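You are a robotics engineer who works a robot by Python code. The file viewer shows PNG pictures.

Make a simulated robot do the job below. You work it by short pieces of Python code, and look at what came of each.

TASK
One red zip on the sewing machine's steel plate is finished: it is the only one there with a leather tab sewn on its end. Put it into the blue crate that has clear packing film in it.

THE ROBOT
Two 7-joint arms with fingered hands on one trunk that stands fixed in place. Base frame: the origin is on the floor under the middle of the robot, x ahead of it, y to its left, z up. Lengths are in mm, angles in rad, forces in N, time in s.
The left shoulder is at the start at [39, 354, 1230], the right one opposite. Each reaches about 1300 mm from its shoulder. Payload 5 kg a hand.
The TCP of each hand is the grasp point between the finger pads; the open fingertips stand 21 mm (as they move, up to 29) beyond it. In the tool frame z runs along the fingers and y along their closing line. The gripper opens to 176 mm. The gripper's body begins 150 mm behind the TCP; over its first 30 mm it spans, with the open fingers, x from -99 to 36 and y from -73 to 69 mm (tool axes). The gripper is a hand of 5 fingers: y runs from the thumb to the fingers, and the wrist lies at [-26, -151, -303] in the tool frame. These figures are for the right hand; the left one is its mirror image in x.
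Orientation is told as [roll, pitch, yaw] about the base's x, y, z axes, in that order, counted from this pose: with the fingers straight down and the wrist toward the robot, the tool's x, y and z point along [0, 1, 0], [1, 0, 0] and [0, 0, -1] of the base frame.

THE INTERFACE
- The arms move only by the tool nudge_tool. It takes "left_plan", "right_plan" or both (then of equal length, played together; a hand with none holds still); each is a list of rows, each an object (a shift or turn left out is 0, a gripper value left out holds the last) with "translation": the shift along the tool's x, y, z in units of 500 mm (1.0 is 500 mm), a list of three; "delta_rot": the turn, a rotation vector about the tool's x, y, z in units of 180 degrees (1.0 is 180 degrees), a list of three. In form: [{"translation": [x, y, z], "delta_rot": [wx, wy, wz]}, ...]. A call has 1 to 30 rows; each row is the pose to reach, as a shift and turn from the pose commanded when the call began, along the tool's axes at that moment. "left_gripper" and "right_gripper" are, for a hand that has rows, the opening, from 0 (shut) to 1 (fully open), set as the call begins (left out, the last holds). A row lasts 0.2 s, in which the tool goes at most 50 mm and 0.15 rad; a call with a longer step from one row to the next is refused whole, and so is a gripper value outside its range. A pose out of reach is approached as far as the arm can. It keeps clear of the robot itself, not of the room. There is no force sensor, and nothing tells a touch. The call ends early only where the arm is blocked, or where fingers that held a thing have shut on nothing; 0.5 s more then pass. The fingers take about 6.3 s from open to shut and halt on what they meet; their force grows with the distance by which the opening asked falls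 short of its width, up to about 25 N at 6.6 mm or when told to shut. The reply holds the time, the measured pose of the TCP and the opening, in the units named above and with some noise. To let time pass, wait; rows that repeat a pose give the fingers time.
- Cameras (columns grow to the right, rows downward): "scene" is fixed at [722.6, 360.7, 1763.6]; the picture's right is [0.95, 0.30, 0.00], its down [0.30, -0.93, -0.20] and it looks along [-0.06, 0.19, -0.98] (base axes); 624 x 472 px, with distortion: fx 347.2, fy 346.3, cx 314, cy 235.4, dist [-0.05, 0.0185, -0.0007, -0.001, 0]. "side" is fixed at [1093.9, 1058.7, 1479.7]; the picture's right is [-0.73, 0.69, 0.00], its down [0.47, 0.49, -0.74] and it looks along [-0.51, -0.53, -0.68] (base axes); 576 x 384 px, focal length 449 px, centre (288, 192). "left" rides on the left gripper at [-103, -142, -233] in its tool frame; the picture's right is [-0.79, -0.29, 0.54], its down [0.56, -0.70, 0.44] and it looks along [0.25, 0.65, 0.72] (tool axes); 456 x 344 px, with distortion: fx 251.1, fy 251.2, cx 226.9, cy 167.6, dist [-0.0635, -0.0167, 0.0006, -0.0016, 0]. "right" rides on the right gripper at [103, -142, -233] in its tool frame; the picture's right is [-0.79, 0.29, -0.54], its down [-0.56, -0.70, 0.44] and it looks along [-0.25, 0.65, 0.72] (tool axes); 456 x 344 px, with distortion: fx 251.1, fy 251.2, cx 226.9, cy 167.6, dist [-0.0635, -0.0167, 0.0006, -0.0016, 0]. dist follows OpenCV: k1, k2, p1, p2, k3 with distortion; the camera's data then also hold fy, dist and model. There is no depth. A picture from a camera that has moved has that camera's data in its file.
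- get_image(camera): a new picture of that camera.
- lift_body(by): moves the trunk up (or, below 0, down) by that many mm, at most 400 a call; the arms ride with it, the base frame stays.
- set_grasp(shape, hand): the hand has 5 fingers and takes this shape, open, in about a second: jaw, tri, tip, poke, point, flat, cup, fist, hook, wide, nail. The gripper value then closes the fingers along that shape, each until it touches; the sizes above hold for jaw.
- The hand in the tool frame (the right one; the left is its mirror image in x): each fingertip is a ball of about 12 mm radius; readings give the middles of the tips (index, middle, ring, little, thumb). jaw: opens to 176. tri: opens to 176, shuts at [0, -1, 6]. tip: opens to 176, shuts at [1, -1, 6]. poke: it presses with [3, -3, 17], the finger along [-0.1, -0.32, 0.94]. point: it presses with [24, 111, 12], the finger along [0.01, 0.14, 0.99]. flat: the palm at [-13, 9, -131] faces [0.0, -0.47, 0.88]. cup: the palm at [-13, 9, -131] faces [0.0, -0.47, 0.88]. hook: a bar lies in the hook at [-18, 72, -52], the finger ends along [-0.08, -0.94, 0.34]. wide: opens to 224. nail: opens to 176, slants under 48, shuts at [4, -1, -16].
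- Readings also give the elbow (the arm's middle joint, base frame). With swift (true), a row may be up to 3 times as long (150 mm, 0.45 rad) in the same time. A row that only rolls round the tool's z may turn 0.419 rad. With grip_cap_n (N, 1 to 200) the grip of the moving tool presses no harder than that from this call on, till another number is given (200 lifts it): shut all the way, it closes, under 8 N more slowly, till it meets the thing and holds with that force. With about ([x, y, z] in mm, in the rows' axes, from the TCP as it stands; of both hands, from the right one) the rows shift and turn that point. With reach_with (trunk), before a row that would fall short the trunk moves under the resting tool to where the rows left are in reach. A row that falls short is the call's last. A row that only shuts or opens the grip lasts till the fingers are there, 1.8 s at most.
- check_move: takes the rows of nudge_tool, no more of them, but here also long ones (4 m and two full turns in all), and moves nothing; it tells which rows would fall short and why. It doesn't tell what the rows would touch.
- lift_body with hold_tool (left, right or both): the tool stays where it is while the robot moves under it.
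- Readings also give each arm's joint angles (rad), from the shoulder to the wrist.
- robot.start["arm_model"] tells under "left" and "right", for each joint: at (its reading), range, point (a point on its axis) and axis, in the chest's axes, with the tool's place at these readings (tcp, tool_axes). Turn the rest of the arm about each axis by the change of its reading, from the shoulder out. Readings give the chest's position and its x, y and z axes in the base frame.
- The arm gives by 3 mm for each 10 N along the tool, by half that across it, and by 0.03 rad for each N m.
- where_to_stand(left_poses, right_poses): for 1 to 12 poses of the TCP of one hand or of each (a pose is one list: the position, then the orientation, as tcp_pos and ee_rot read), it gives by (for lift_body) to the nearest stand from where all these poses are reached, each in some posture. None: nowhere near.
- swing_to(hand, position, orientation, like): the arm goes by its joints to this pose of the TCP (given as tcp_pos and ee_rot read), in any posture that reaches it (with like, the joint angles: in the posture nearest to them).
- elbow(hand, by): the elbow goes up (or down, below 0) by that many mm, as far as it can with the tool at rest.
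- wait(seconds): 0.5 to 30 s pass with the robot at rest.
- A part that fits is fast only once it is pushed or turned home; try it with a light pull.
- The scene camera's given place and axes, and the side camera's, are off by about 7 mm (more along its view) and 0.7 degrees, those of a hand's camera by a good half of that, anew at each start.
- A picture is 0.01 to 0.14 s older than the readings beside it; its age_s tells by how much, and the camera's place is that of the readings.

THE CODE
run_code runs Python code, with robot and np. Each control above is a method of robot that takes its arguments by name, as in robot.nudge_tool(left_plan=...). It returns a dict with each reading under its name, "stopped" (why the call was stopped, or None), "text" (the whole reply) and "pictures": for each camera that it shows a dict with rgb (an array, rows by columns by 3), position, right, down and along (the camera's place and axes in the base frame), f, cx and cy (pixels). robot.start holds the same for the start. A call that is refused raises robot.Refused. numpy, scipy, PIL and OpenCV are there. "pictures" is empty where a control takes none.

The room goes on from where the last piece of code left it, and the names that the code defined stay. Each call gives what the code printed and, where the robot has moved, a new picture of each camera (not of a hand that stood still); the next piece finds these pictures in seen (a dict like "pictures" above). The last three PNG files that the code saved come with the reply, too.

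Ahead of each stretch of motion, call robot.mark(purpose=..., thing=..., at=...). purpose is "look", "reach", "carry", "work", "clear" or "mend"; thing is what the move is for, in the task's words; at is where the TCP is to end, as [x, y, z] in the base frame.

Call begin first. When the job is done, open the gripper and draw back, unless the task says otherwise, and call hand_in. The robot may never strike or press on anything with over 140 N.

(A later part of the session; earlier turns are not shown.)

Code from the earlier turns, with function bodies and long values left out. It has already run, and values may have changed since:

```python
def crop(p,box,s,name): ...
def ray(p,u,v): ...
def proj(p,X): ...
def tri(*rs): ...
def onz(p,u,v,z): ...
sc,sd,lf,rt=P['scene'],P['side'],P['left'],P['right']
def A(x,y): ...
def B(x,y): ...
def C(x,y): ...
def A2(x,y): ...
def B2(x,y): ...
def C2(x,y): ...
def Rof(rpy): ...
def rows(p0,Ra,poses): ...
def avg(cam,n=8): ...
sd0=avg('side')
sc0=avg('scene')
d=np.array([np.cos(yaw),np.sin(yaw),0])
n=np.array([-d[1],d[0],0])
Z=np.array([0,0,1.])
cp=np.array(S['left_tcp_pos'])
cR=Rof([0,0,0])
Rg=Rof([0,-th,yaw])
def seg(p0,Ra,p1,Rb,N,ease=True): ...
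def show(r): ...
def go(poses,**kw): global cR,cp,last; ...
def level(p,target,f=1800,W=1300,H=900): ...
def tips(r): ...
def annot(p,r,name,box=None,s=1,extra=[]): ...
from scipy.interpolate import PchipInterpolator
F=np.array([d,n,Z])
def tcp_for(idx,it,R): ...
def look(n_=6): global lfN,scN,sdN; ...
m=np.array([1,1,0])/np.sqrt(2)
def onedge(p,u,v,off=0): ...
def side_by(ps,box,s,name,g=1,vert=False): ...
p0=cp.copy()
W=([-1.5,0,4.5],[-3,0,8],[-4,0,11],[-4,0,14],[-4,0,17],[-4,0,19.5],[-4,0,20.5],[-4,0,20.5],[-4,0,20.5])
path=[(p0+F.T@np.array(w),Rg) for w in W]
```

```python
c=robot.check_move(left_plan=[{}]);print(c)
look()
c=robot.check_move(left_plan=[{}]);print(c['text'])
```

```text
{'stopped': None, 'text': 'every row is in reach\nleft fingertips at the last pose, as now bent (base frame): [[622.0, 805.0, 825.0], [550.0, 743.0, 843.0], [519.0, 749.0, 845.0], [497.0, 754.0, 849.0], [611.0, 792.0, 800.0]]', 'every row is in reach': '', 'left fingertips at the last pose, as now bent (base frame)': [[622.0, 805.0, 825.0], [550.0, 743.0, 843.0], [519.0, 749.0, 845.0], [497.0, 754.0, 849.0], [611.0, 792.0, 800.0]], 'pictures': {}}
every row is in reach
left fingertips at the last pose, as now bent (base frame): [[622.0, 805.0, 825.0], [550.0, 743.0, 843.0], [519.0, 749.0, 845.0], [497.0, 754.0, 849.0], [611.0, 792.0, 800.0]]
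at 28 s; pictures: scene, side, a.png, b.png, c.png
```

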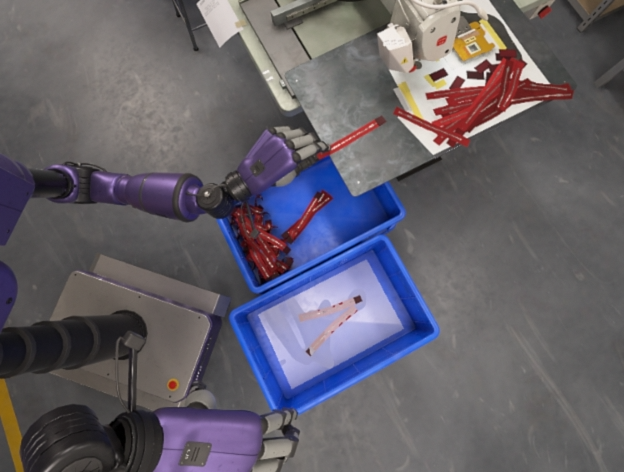

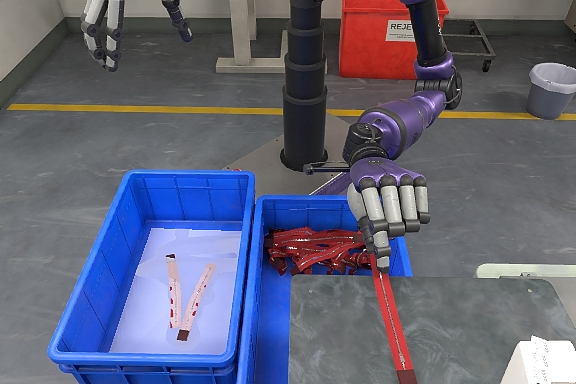

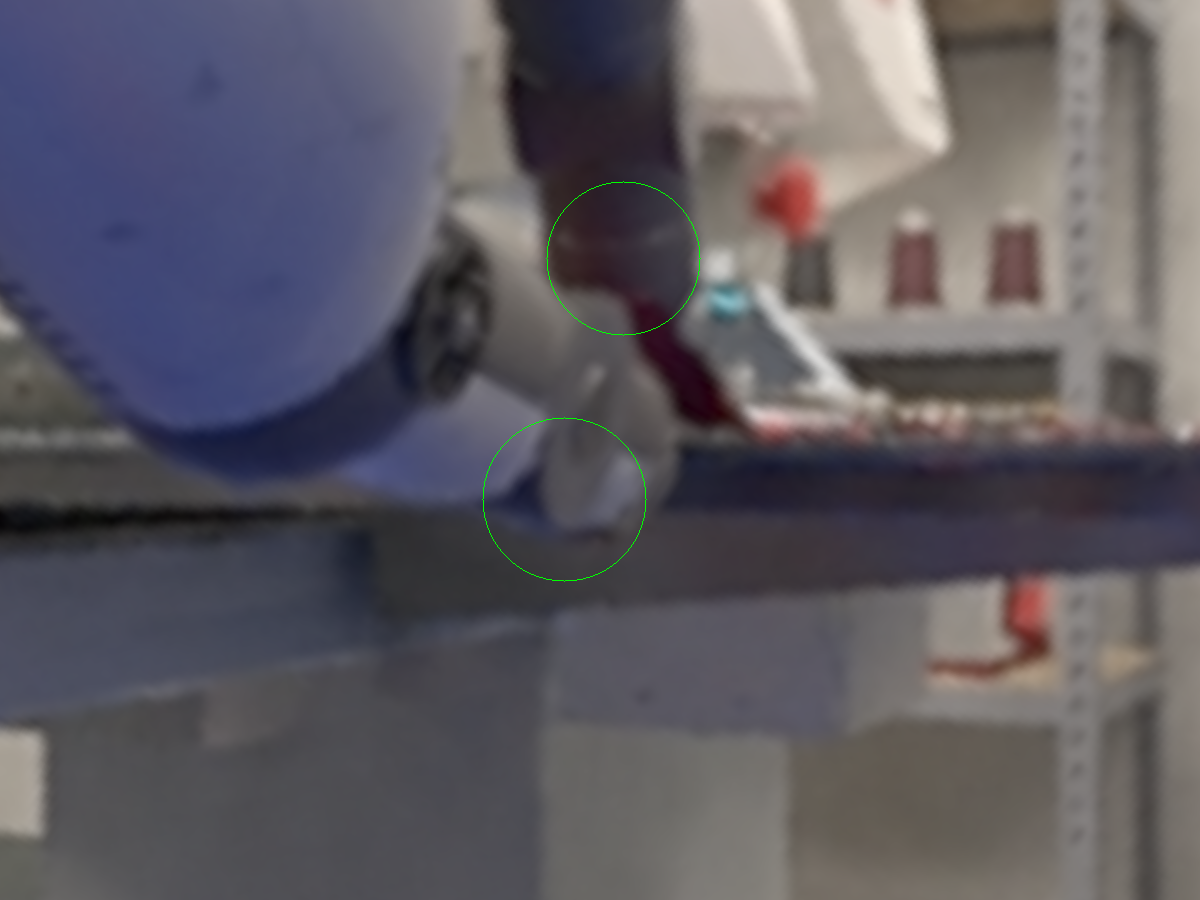

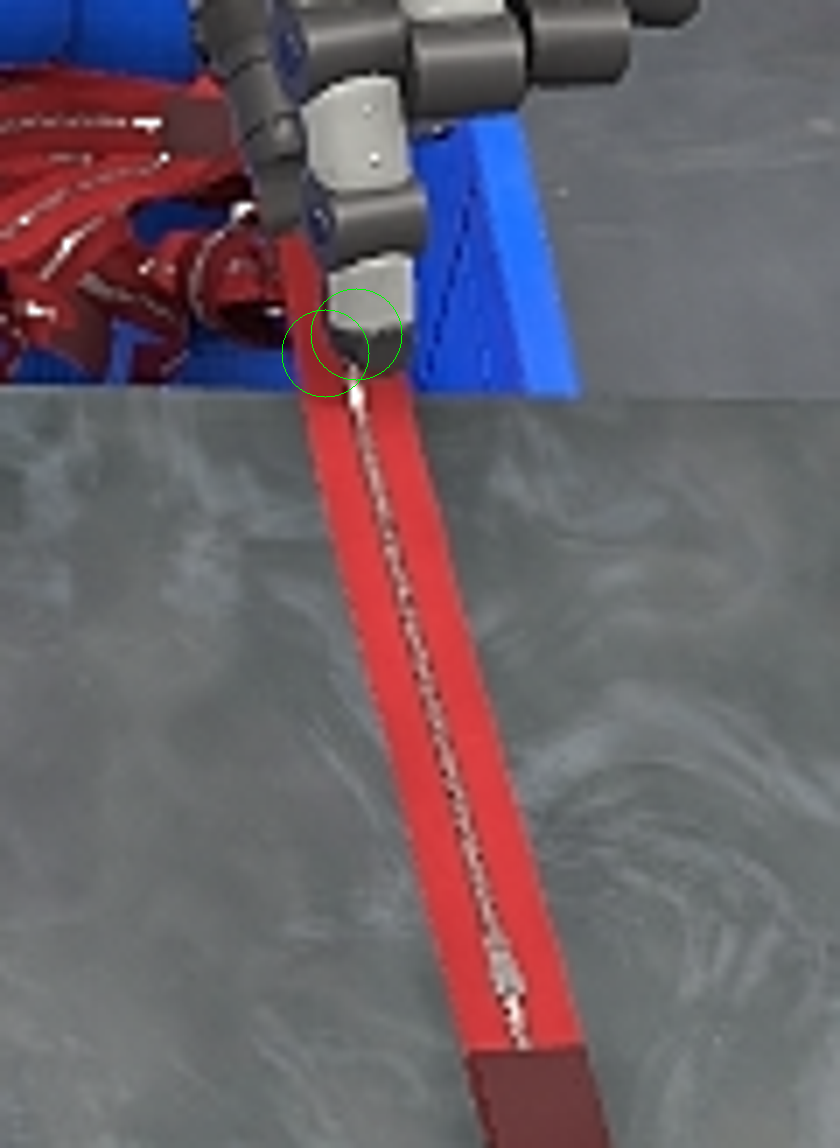

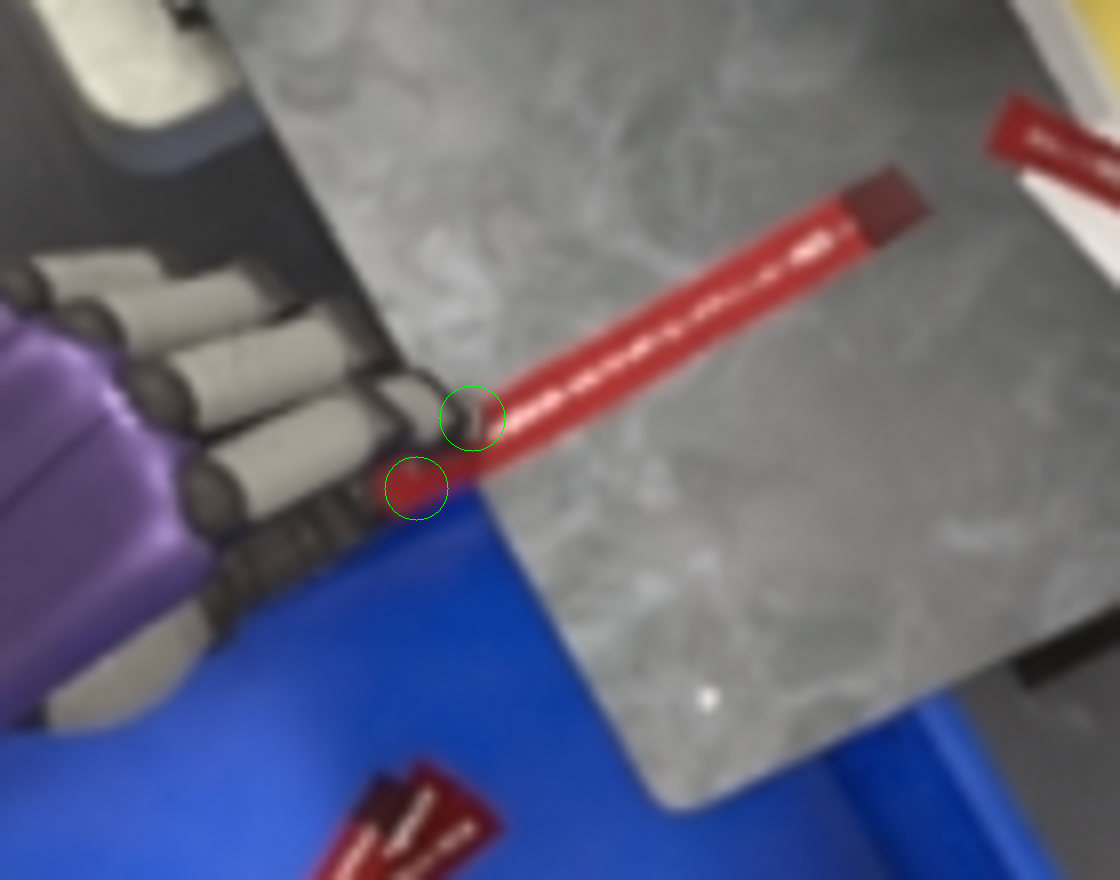

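```python
def spline(keys,ts,N=None):
    # keys: rows of x,y,z,theta,yaw (deg)
    pc=PchipInterpolator(ts,np.array(keys,float))
    out=[]
    for i in range(1,int(ts[-1])+1):
        k=pc(i); out.append((k[:3],Rof([0,-np.radians(k[3]),np.radians(k[4])])))
    return out
CC=np.array([806.,328,435])
robot.mark(purpose='carry',thing='finished red zip with the leather tab',at=(CC-70*m+35*Z).round().tolist())
K1=[640,822,890,48,50]
path=spline([[*cp,60,50],[*(cp+2*Z),60,50],[*(cp+16*Z),59,50],[*(cp+60*Z+25*d),52,50],K1],[0,2,4,7,9])
r=go(path)
crop(r['pictures']['side'],(300,130,480,384),5,'a.png');crop(r['pictures']['left'],(170,130,330,290),7,'b.png')
```

```text
stopped None t 30.5
left_tcp_pos [637.4, 824.8, 890.5]
left_ee_rot [0.007, -0.837, 0.866]
left_grip_width 0.0
left_fingertips [[-2.4, 15.5, 8.2], [14.3, -4.3, -103.1], [43.9, -8.3, -113.9], [65.4, -10.1, -122.8], [0.3, -8.4, 6.3]]
left_joint angles [-0.145, 0.456, 0.342, 2.229, -0.555, -1.051, 0.923]
left_elbow [-23.9, 585.7, 790.2]
chest position [38.0, 0.9, 1230.3]
err(d,n,z) [0.5 3.8 0.5] rot err [0.0007 0.002  0.0045]
index [649.9 835.8 896.5] [39.9 -4.2 90.5] thumb [636.5 824.3 880. ] [22.5 -1.4 74. ]
Traceback (most recent call last):
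  File "code17", line 14, in <module>
    crop(r['pictures']['side'],(300,130,480,384),5,'a.png');crop(r['pictures']['left'],(170,130,330,290),7,'b.png')
         ~~~~~~~~~~~~~^^^^^^^^
KeyError: 'side'
at 31 s; pictures: scene, left, side
```

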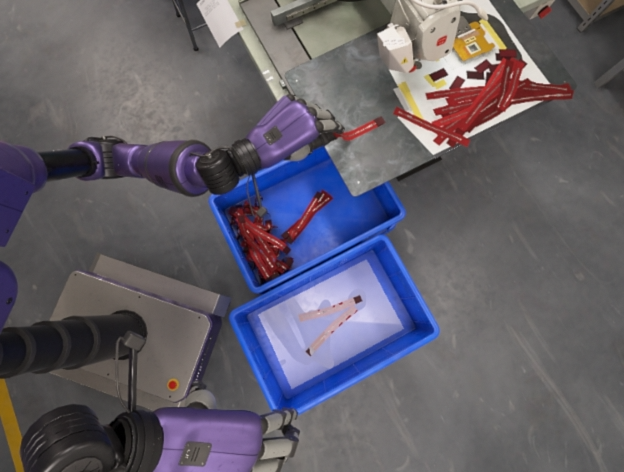

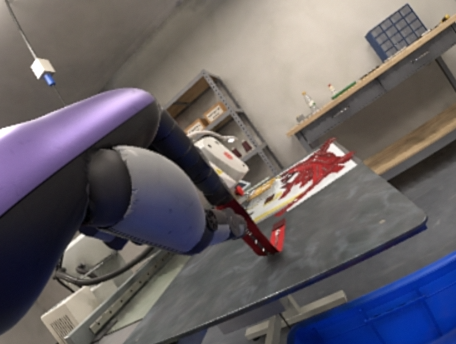

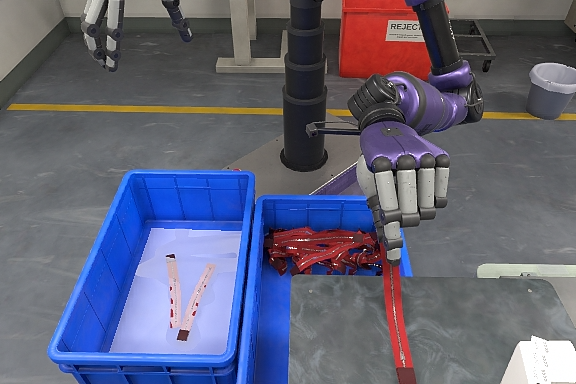

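```python
crop(seen['left'],(170,150,310,290),7,'a.png')
K2=[893,417,700,3,45]
path=spline([K1,[650,828,908,45,50],[692,835,1005,30,50],[745,752,1045,19,48],[830,572,985,9,45],[882,445,830,4,45],[892,419,715,3,45],K2],[0,2,7,11,17,23,28,30])
print(max(np.linalg.norm(np.diff([p for p,_ in path],axis=0),axis=1)))
c=robot.check_move(left_plan=rows(cp,cR,path)); print(c['text'])
Rl=Rof([0,-np.radians(3),np.radians(45)])
c2=robot.check_move(left_plan=rows(cp,cR,path[1::2]+[(CC+110*m+190*Z,Rl),(CC-70*m+35*Z,Rl)])); print(c2['text'])
if 'every row is in reach' in c['text'] and 'every row is in reach' in c2['text']:
    r=go(path)
```

```text
38.53662383099736
every row is in reach
left fingertips at the last pose, as now bent (base frame): [[905.0, 430.0, 692.0], [875.0, 424.0, 802.0], [851.0, 441.0, 813.0], [834.0, 454.0, 822.0], [886.0, 415.0, 693.0]]
every row is in reach
left fingertips at the last pose, as now bent (base frame): [[768.0, 292.0, 462.0], [738.0, 285.0, 572.0], [715.0, 302.0, 583.0], [698.0, 315.0, 592.0], [750.0, 276.0, 463.0]]
stopped None t 40.7
left_tcp_pos [891.9, 419.6, 699.3]
left_ee_rot [0.004, -0.056, 0.788]
left_grip_width 0.0
left_fingertips [[-2.4, 15.5, 8.2], [14.3, -4.3, -103.1], [43.9, -8.3, -113.9], [65.4, -10.1, -122.8], [0.3, -8.4, 6.3]]
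left_joint angles [0.646, 0.23, -0.337, 1.548, -0.229, -1.646, 0.977]
left_elbow [333.4, 456.5, 837.2]
chest position [38.3, 0.9, 1230.6]
err(d,n,z) [ 1.3  2.5 -0.7] rot err [-0.0036  0.0041 -0.0026]
index [904.8 429.2 692. ] [-107.7 -460.9 -114. ] thumb [886.  414.1 692.5] [-131.4 -456.2 -113.5]
at 41 s; pictures: scene, left, side, a.png
```

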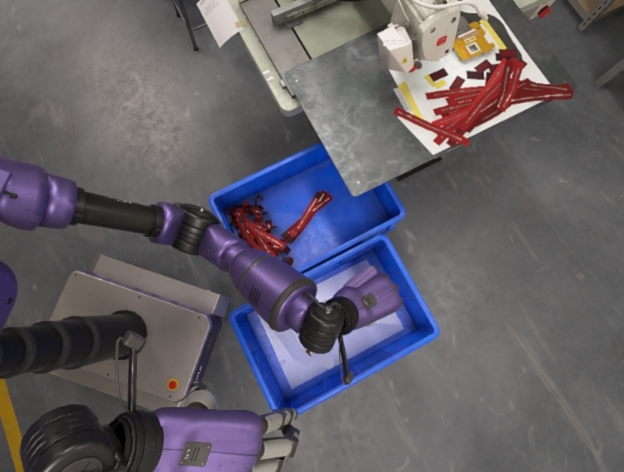

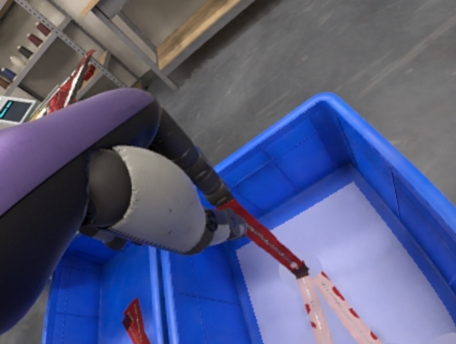

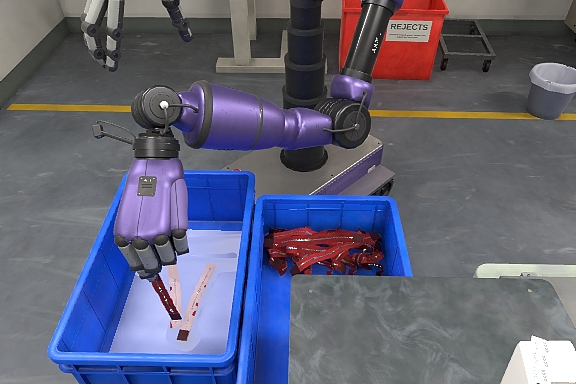

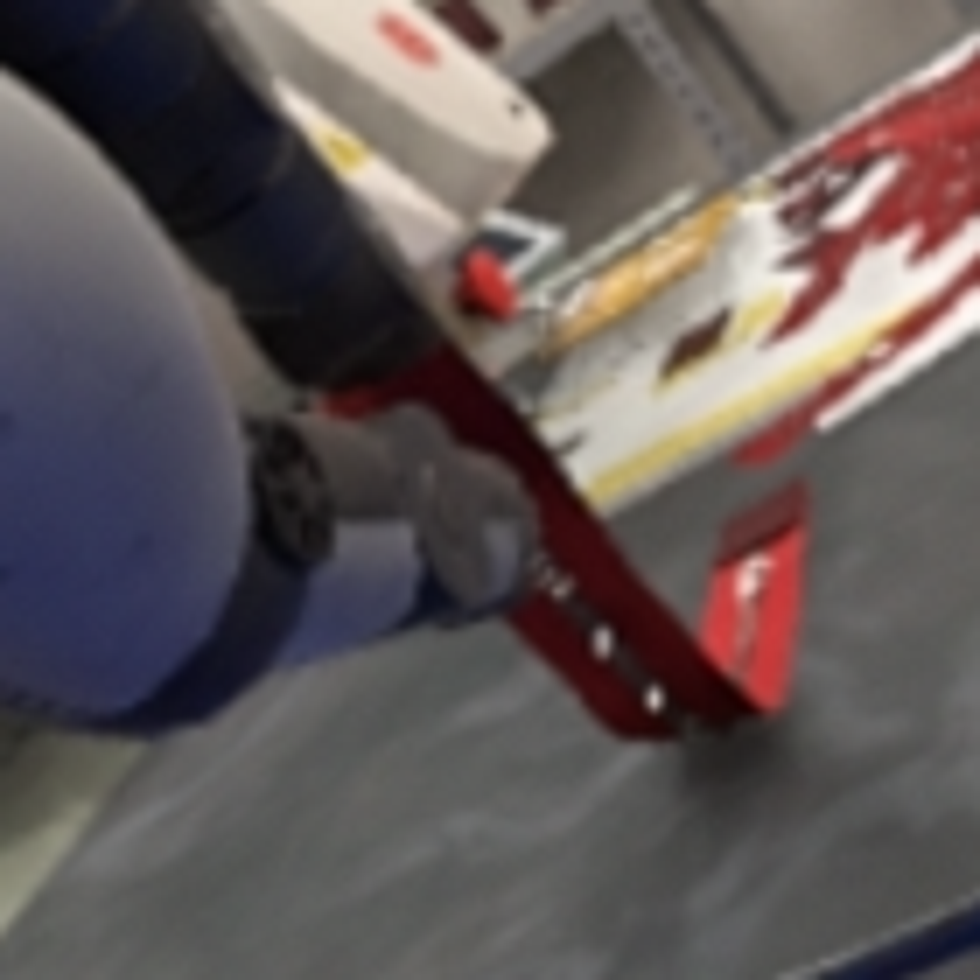

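```python
lf5=seen['left']
print(tri(ray(lf5,354,181),ray(sc,*A2(835,793)),ray(rt,*C2(476,297))), tri(ray(lf5,301,272),ray(seen['side'],176,318)))
def K(mm,z): return [*(CC+mm*m)[:2],z,3,45]
path=spline([K2,K(121,688),K(114,650),K(82,590),K(15,522),K(-52,477),K(-62,472)],[0,1,3,6,10,14,16])
c=robot.check_move(left_plan=rows(cp,cR,path)); print(c['text'])
robot.mark(purpose='carry',thing='finished red zip with the leather tab',at=path[-1][0].round().tolist())
if 'every row is in reach' in c['text']: r=go(path)
crop(avg('side',2),(40,150,300,384),4,'a.png')
```

```text
(array([1069.3,  380.8,  443.7]), [np.float64(9.9), np.float64(8.6), np.float64(3.3)]) (array([874.6, 412.1, 476.1]), [np.float64(2.7), np.float64(2.7)])
every row is in reach
left fingertips at the last pose, as now bent (base frame): [[774.0, 298.0, 464.0], [744.0, 291.0, 574.0], [720.0, 308.0, 585.0], [703.0, 321.0, 594.0], [756.0, 282.0, 465.0]]
stopped None t 48.6
left_tcp_pos [760.7, 287.4, 471.4]
left_ee_rot [0.003, -0.05, 0.791]
left_grip_width 0.0
left_fingertips [[-2.4, 15.5, 8.2], [14.3, -4.3, -103.1], [43.9, -8.3, -113.9], [65.4, -10.1, -122.8], [0.3, -8.4, 6.3]]
left_joint angles [0.394, 0.195, -0.609, 1.501, -0.353, -1.503, 1.367]
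left_elbow [220.3, 432.1, 769.7]
chest position [38.2, 0.8, 1230.4]
err(d,n,z) [ 1.5  3.2 -0.6] rot err [ 0.0024  0.0033 -0.0056]
index [773.6 297.  464. ] [-293.4 -445.3 -342. ] thumb [754.8 281.9 464.7] [-317.  -440.7 -341.3]
at 49 s; pictures: scene, left, side, a.png
```

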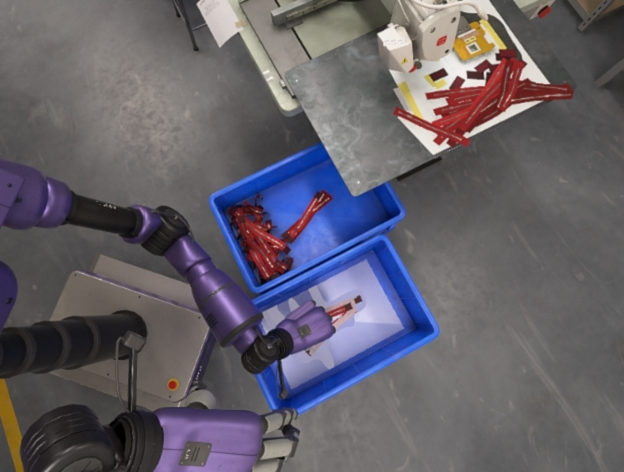

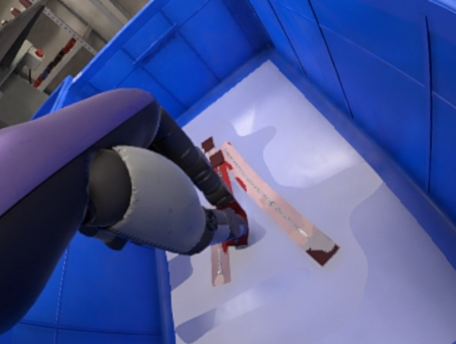

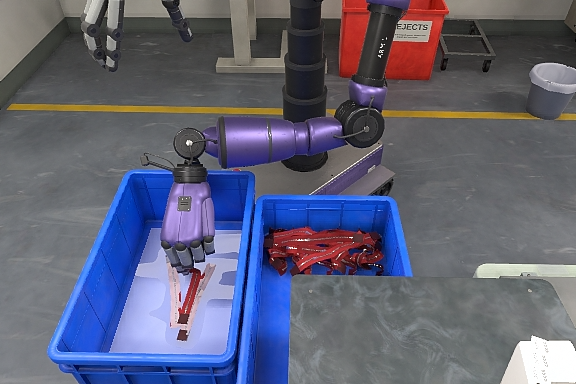

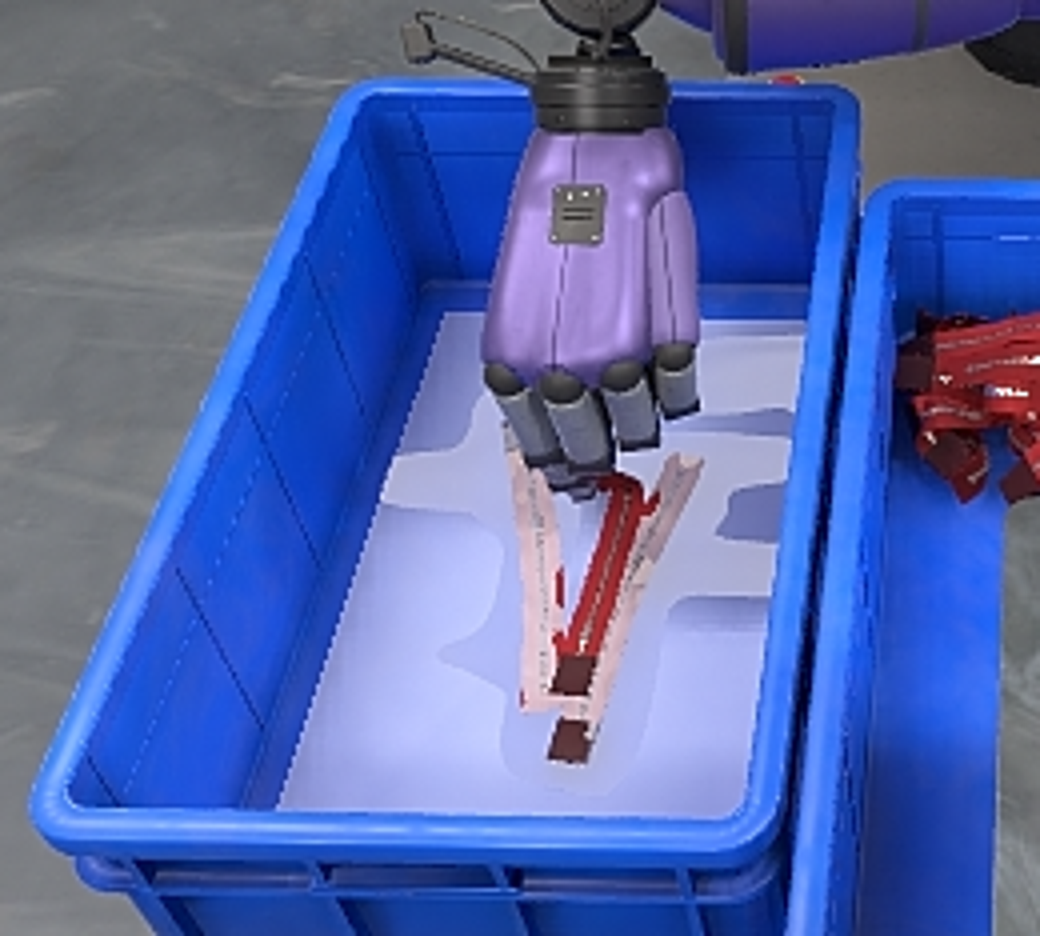

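```python
KE=[700,450,860,8,42]
robot.mark(purpose='clear',thing='finished red zip with the leather tab',at=KE[:3])
path=spline([K(-62,472),K(-66,472),K(-80,474),K(-86,490),K(-86,520)],[0,2,6,9,11])
r=go(path,left_gripper=0.35)
crop(avg('side',2),(40,150,300,384),4,'a.png');crop(avg('left',2),(130,110,380,344),4,'b.png')
```

```text
stopped None t 51.7
left_tcp_pos [744.5, 268.5, 518.9]
left_ee_rot [0.001, -0.05, 0.791]
left_grip_width 59.5
left_fingertips [[0.0, 43.0, 7.3], [14.8, -7.5, -82.5], [44.1, -11.6, -97.0], [62.2, -14.3, -108.2], [-0.4, -44.8, 4.6]]
left_joint angles [0.387, 0.194, -0.616, 1.62, -0.356, -1.613, 1.335]
left_elbow [219.2, 430.4, 769.8]
chest position [38.3, 0.8, 1230.7]
err(d,n,z) [ 0.6  1.4 -1.1] rot err [ 0.0024  0.0013 -0.0056]
index [774.9 299.3 513.8] [-290.7 -444.9 -292.2] thumb [713.5 236.6 512.1] [-378.3 -438.2 -293.9]
at 52 s; pictures: scene, left, side, a.png, b.png
```

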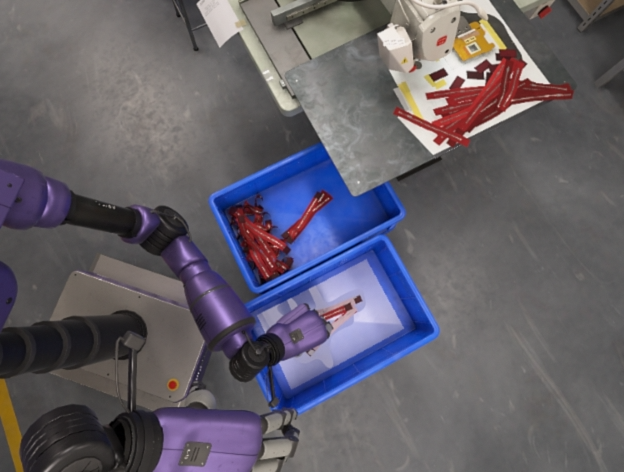

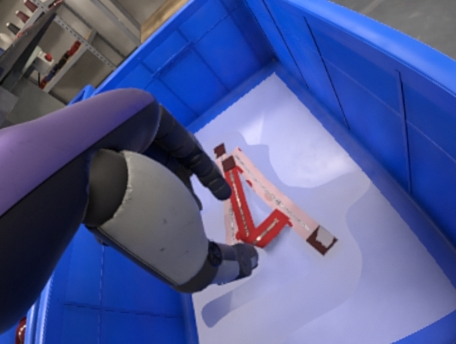

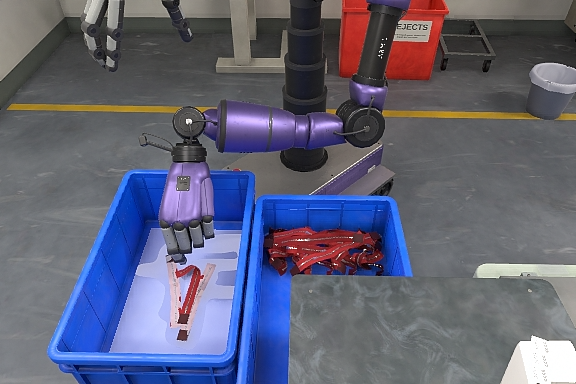

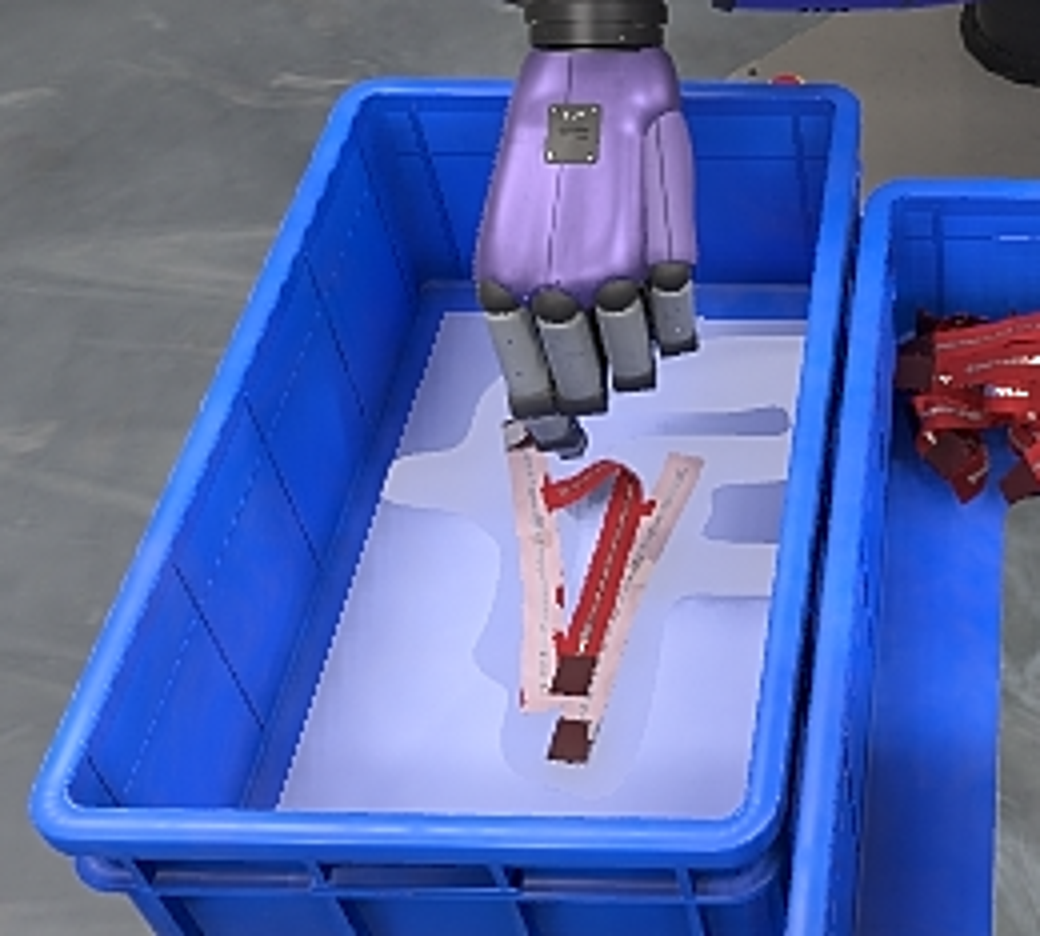

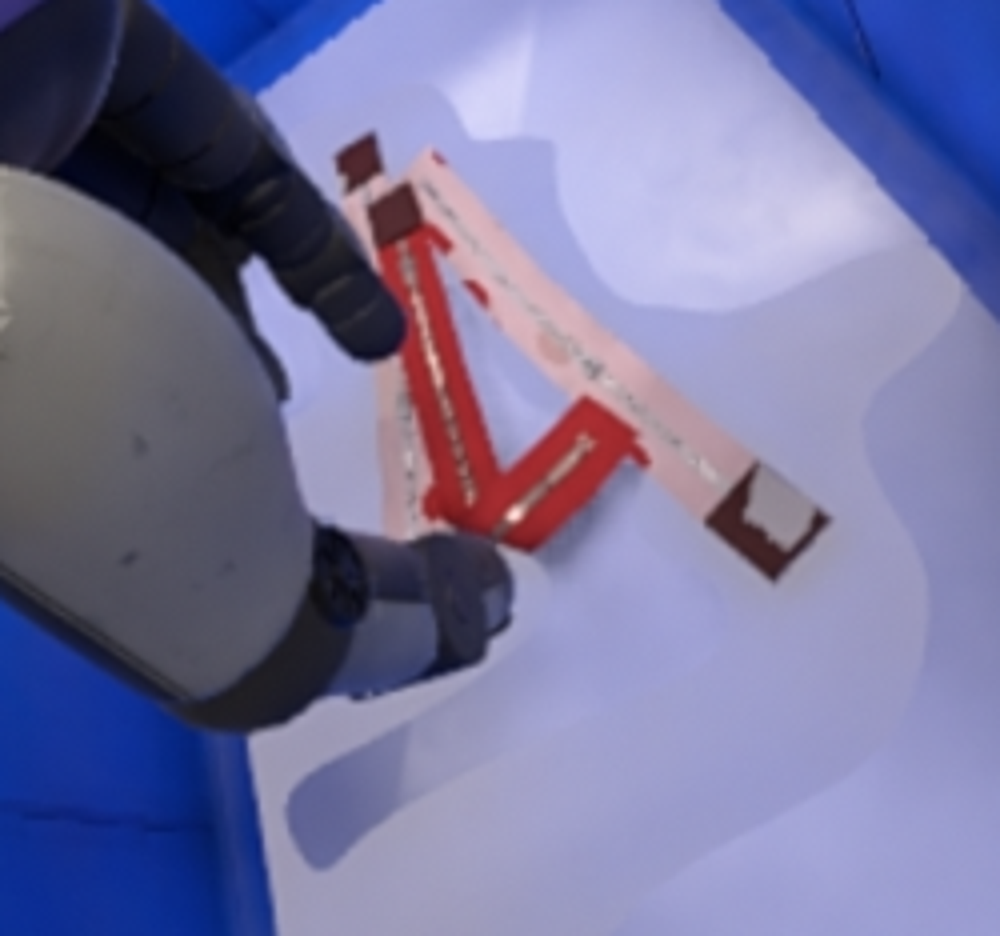

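```python
path=spline([K(-86,520),[745,273,535,3,45],[745,335,630,4,45],[728,410,740,6,44],[703,447,848,8,42],KE],[0,1,5,9,13,14])
c=robot.check_move(left_plan=rows(cp,cR,path)); print(c['text'])
if 'every row is in reach' in c['text']: r=go(path,left_gripper=1.0)
scE=avg('scene');sdE=avg('side')
D=np.clip(128+3*(scE['rgb']-sc0['rgb']),0,255); crop(dict(rgb=D),(190,0,600,430),3,'a.png')
side_by([sd0,sdE],(30,150,430,384),2,'b.png')
side_by([sc0,scE],(310,30,590,200),4,'c.png',vert=True)
```

```text
every row is in reach
left fingertips at the last pose, as now bent (base frame): [[731.0, 481.0, 859.0], [675.0, 450.0, 941.0], [651.0, 467.0, 954.0], [634.0, 478.0, 965.0], [666.0, 422.0, 849.0]]
stopped None t 54.9
left_tcp_pos [698.7, 452.0, 859.6]
left_ee_rot [-0.004, -0.133, 0.732]
left_grip_width 168.6
left_fingertips [[0.3, 100.5, 4.6], [14.8, -7.5, -82.5], [44.1, -11.6, -97.0], [62.2, -14.3, -108.2], [0.6, -101.8, 3.9]]
left_joint angles [0.466, 0.302, -0.204, 2.229, -0.265, -2.023, 0.733]
left_elbow [252.6, 493.9, 800.1]
chest position [38.2, 0.9, 1230.5]
err(d,n,z) [ 0.7  2.3 -0.4] rot err [ 0.0066 -0.0041  0.001 ]
index [773.1 519.2 868.4] [-123.5 -302.1   62.4] thumb [623.6 385.3 842.2] [-322.1 -273.7   36.2]
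at 57 s; pictures: scene, left, side, a.png, b.png, c.png
```

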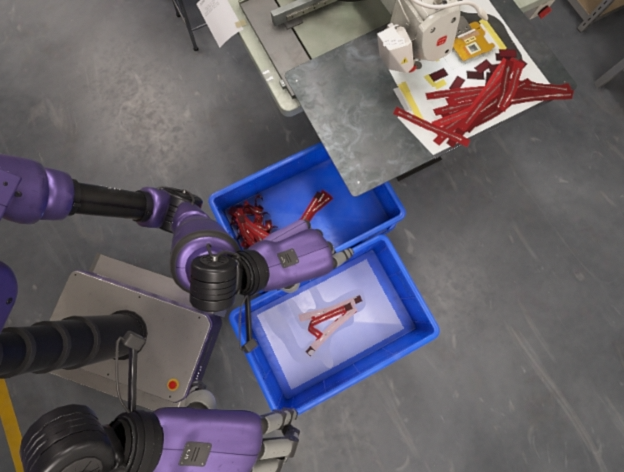

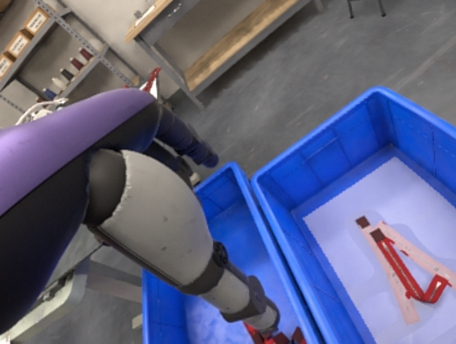

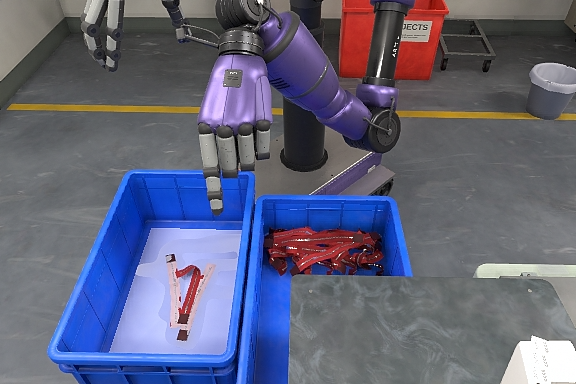

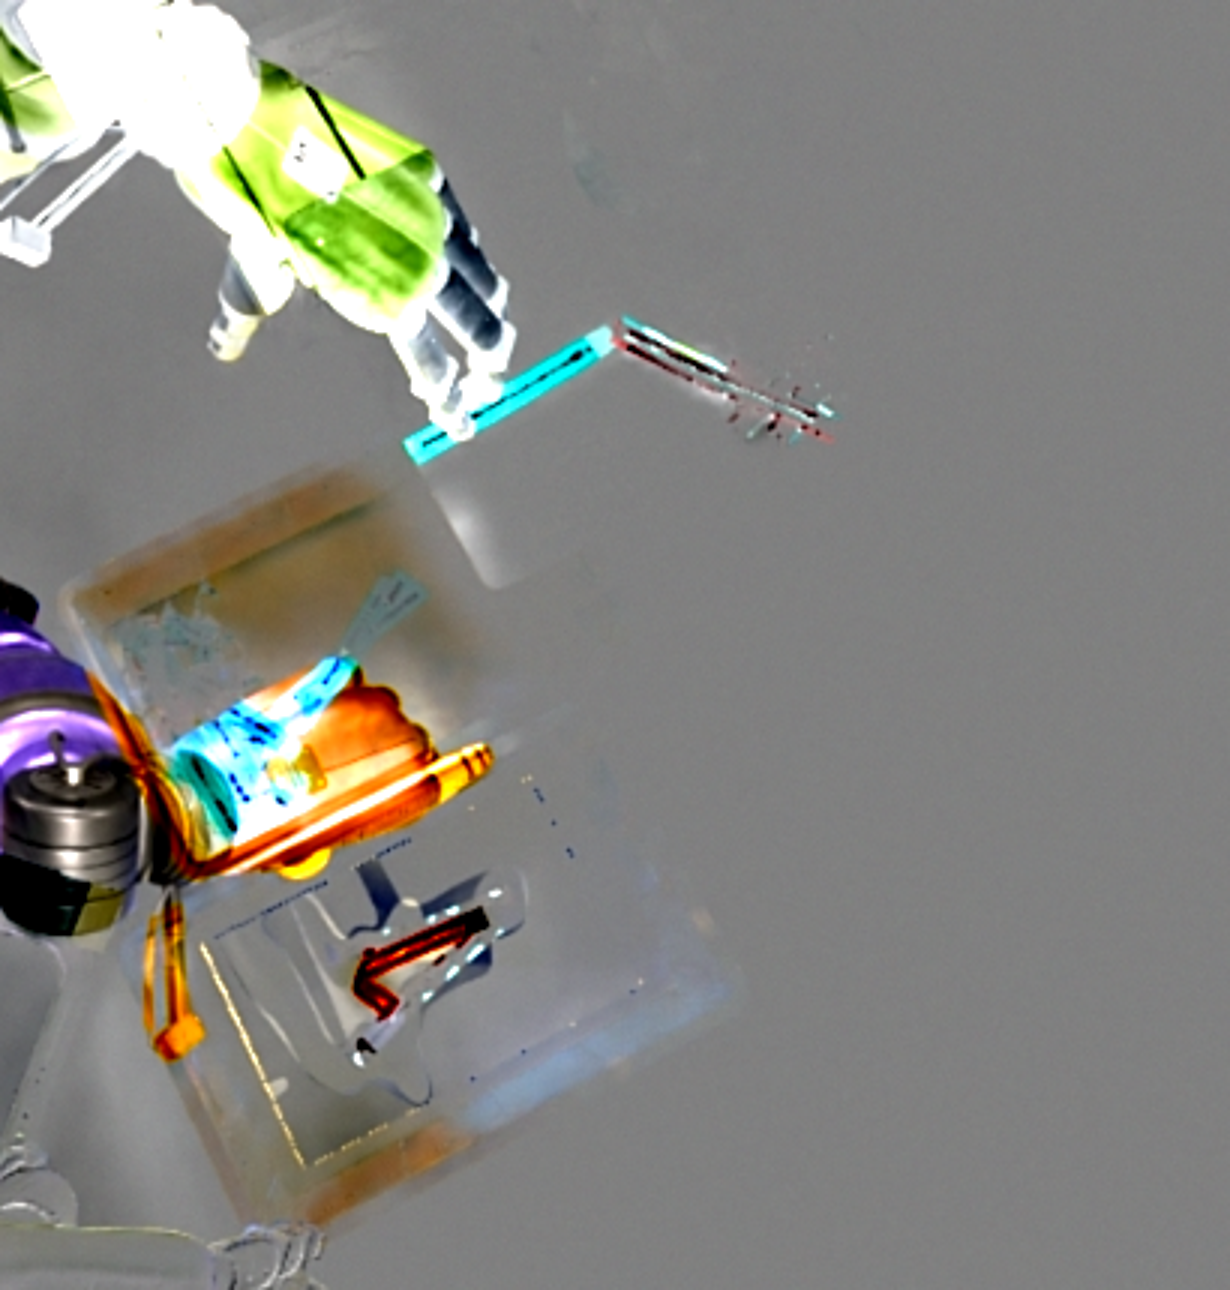

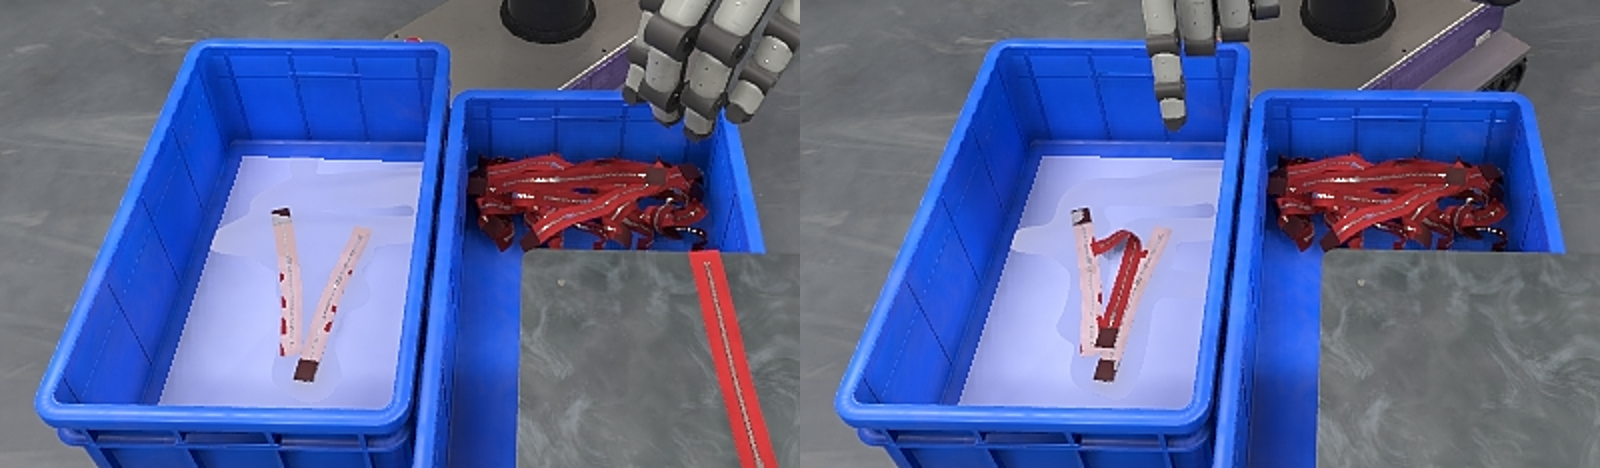

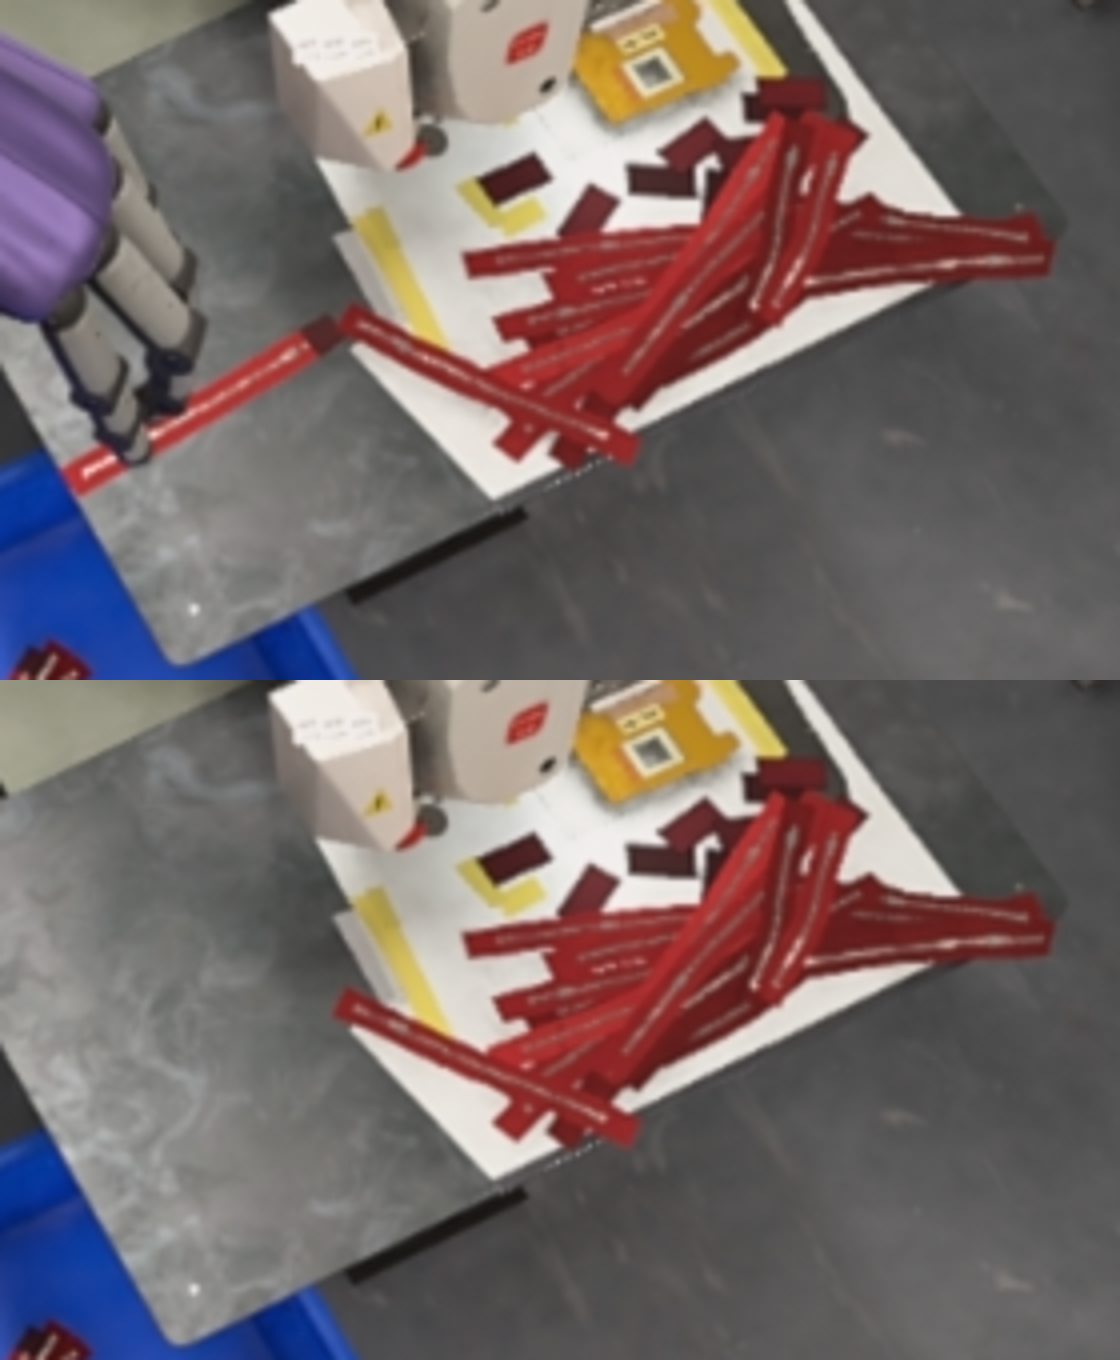

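Request:
hand_in()

```text
Handed in.
```

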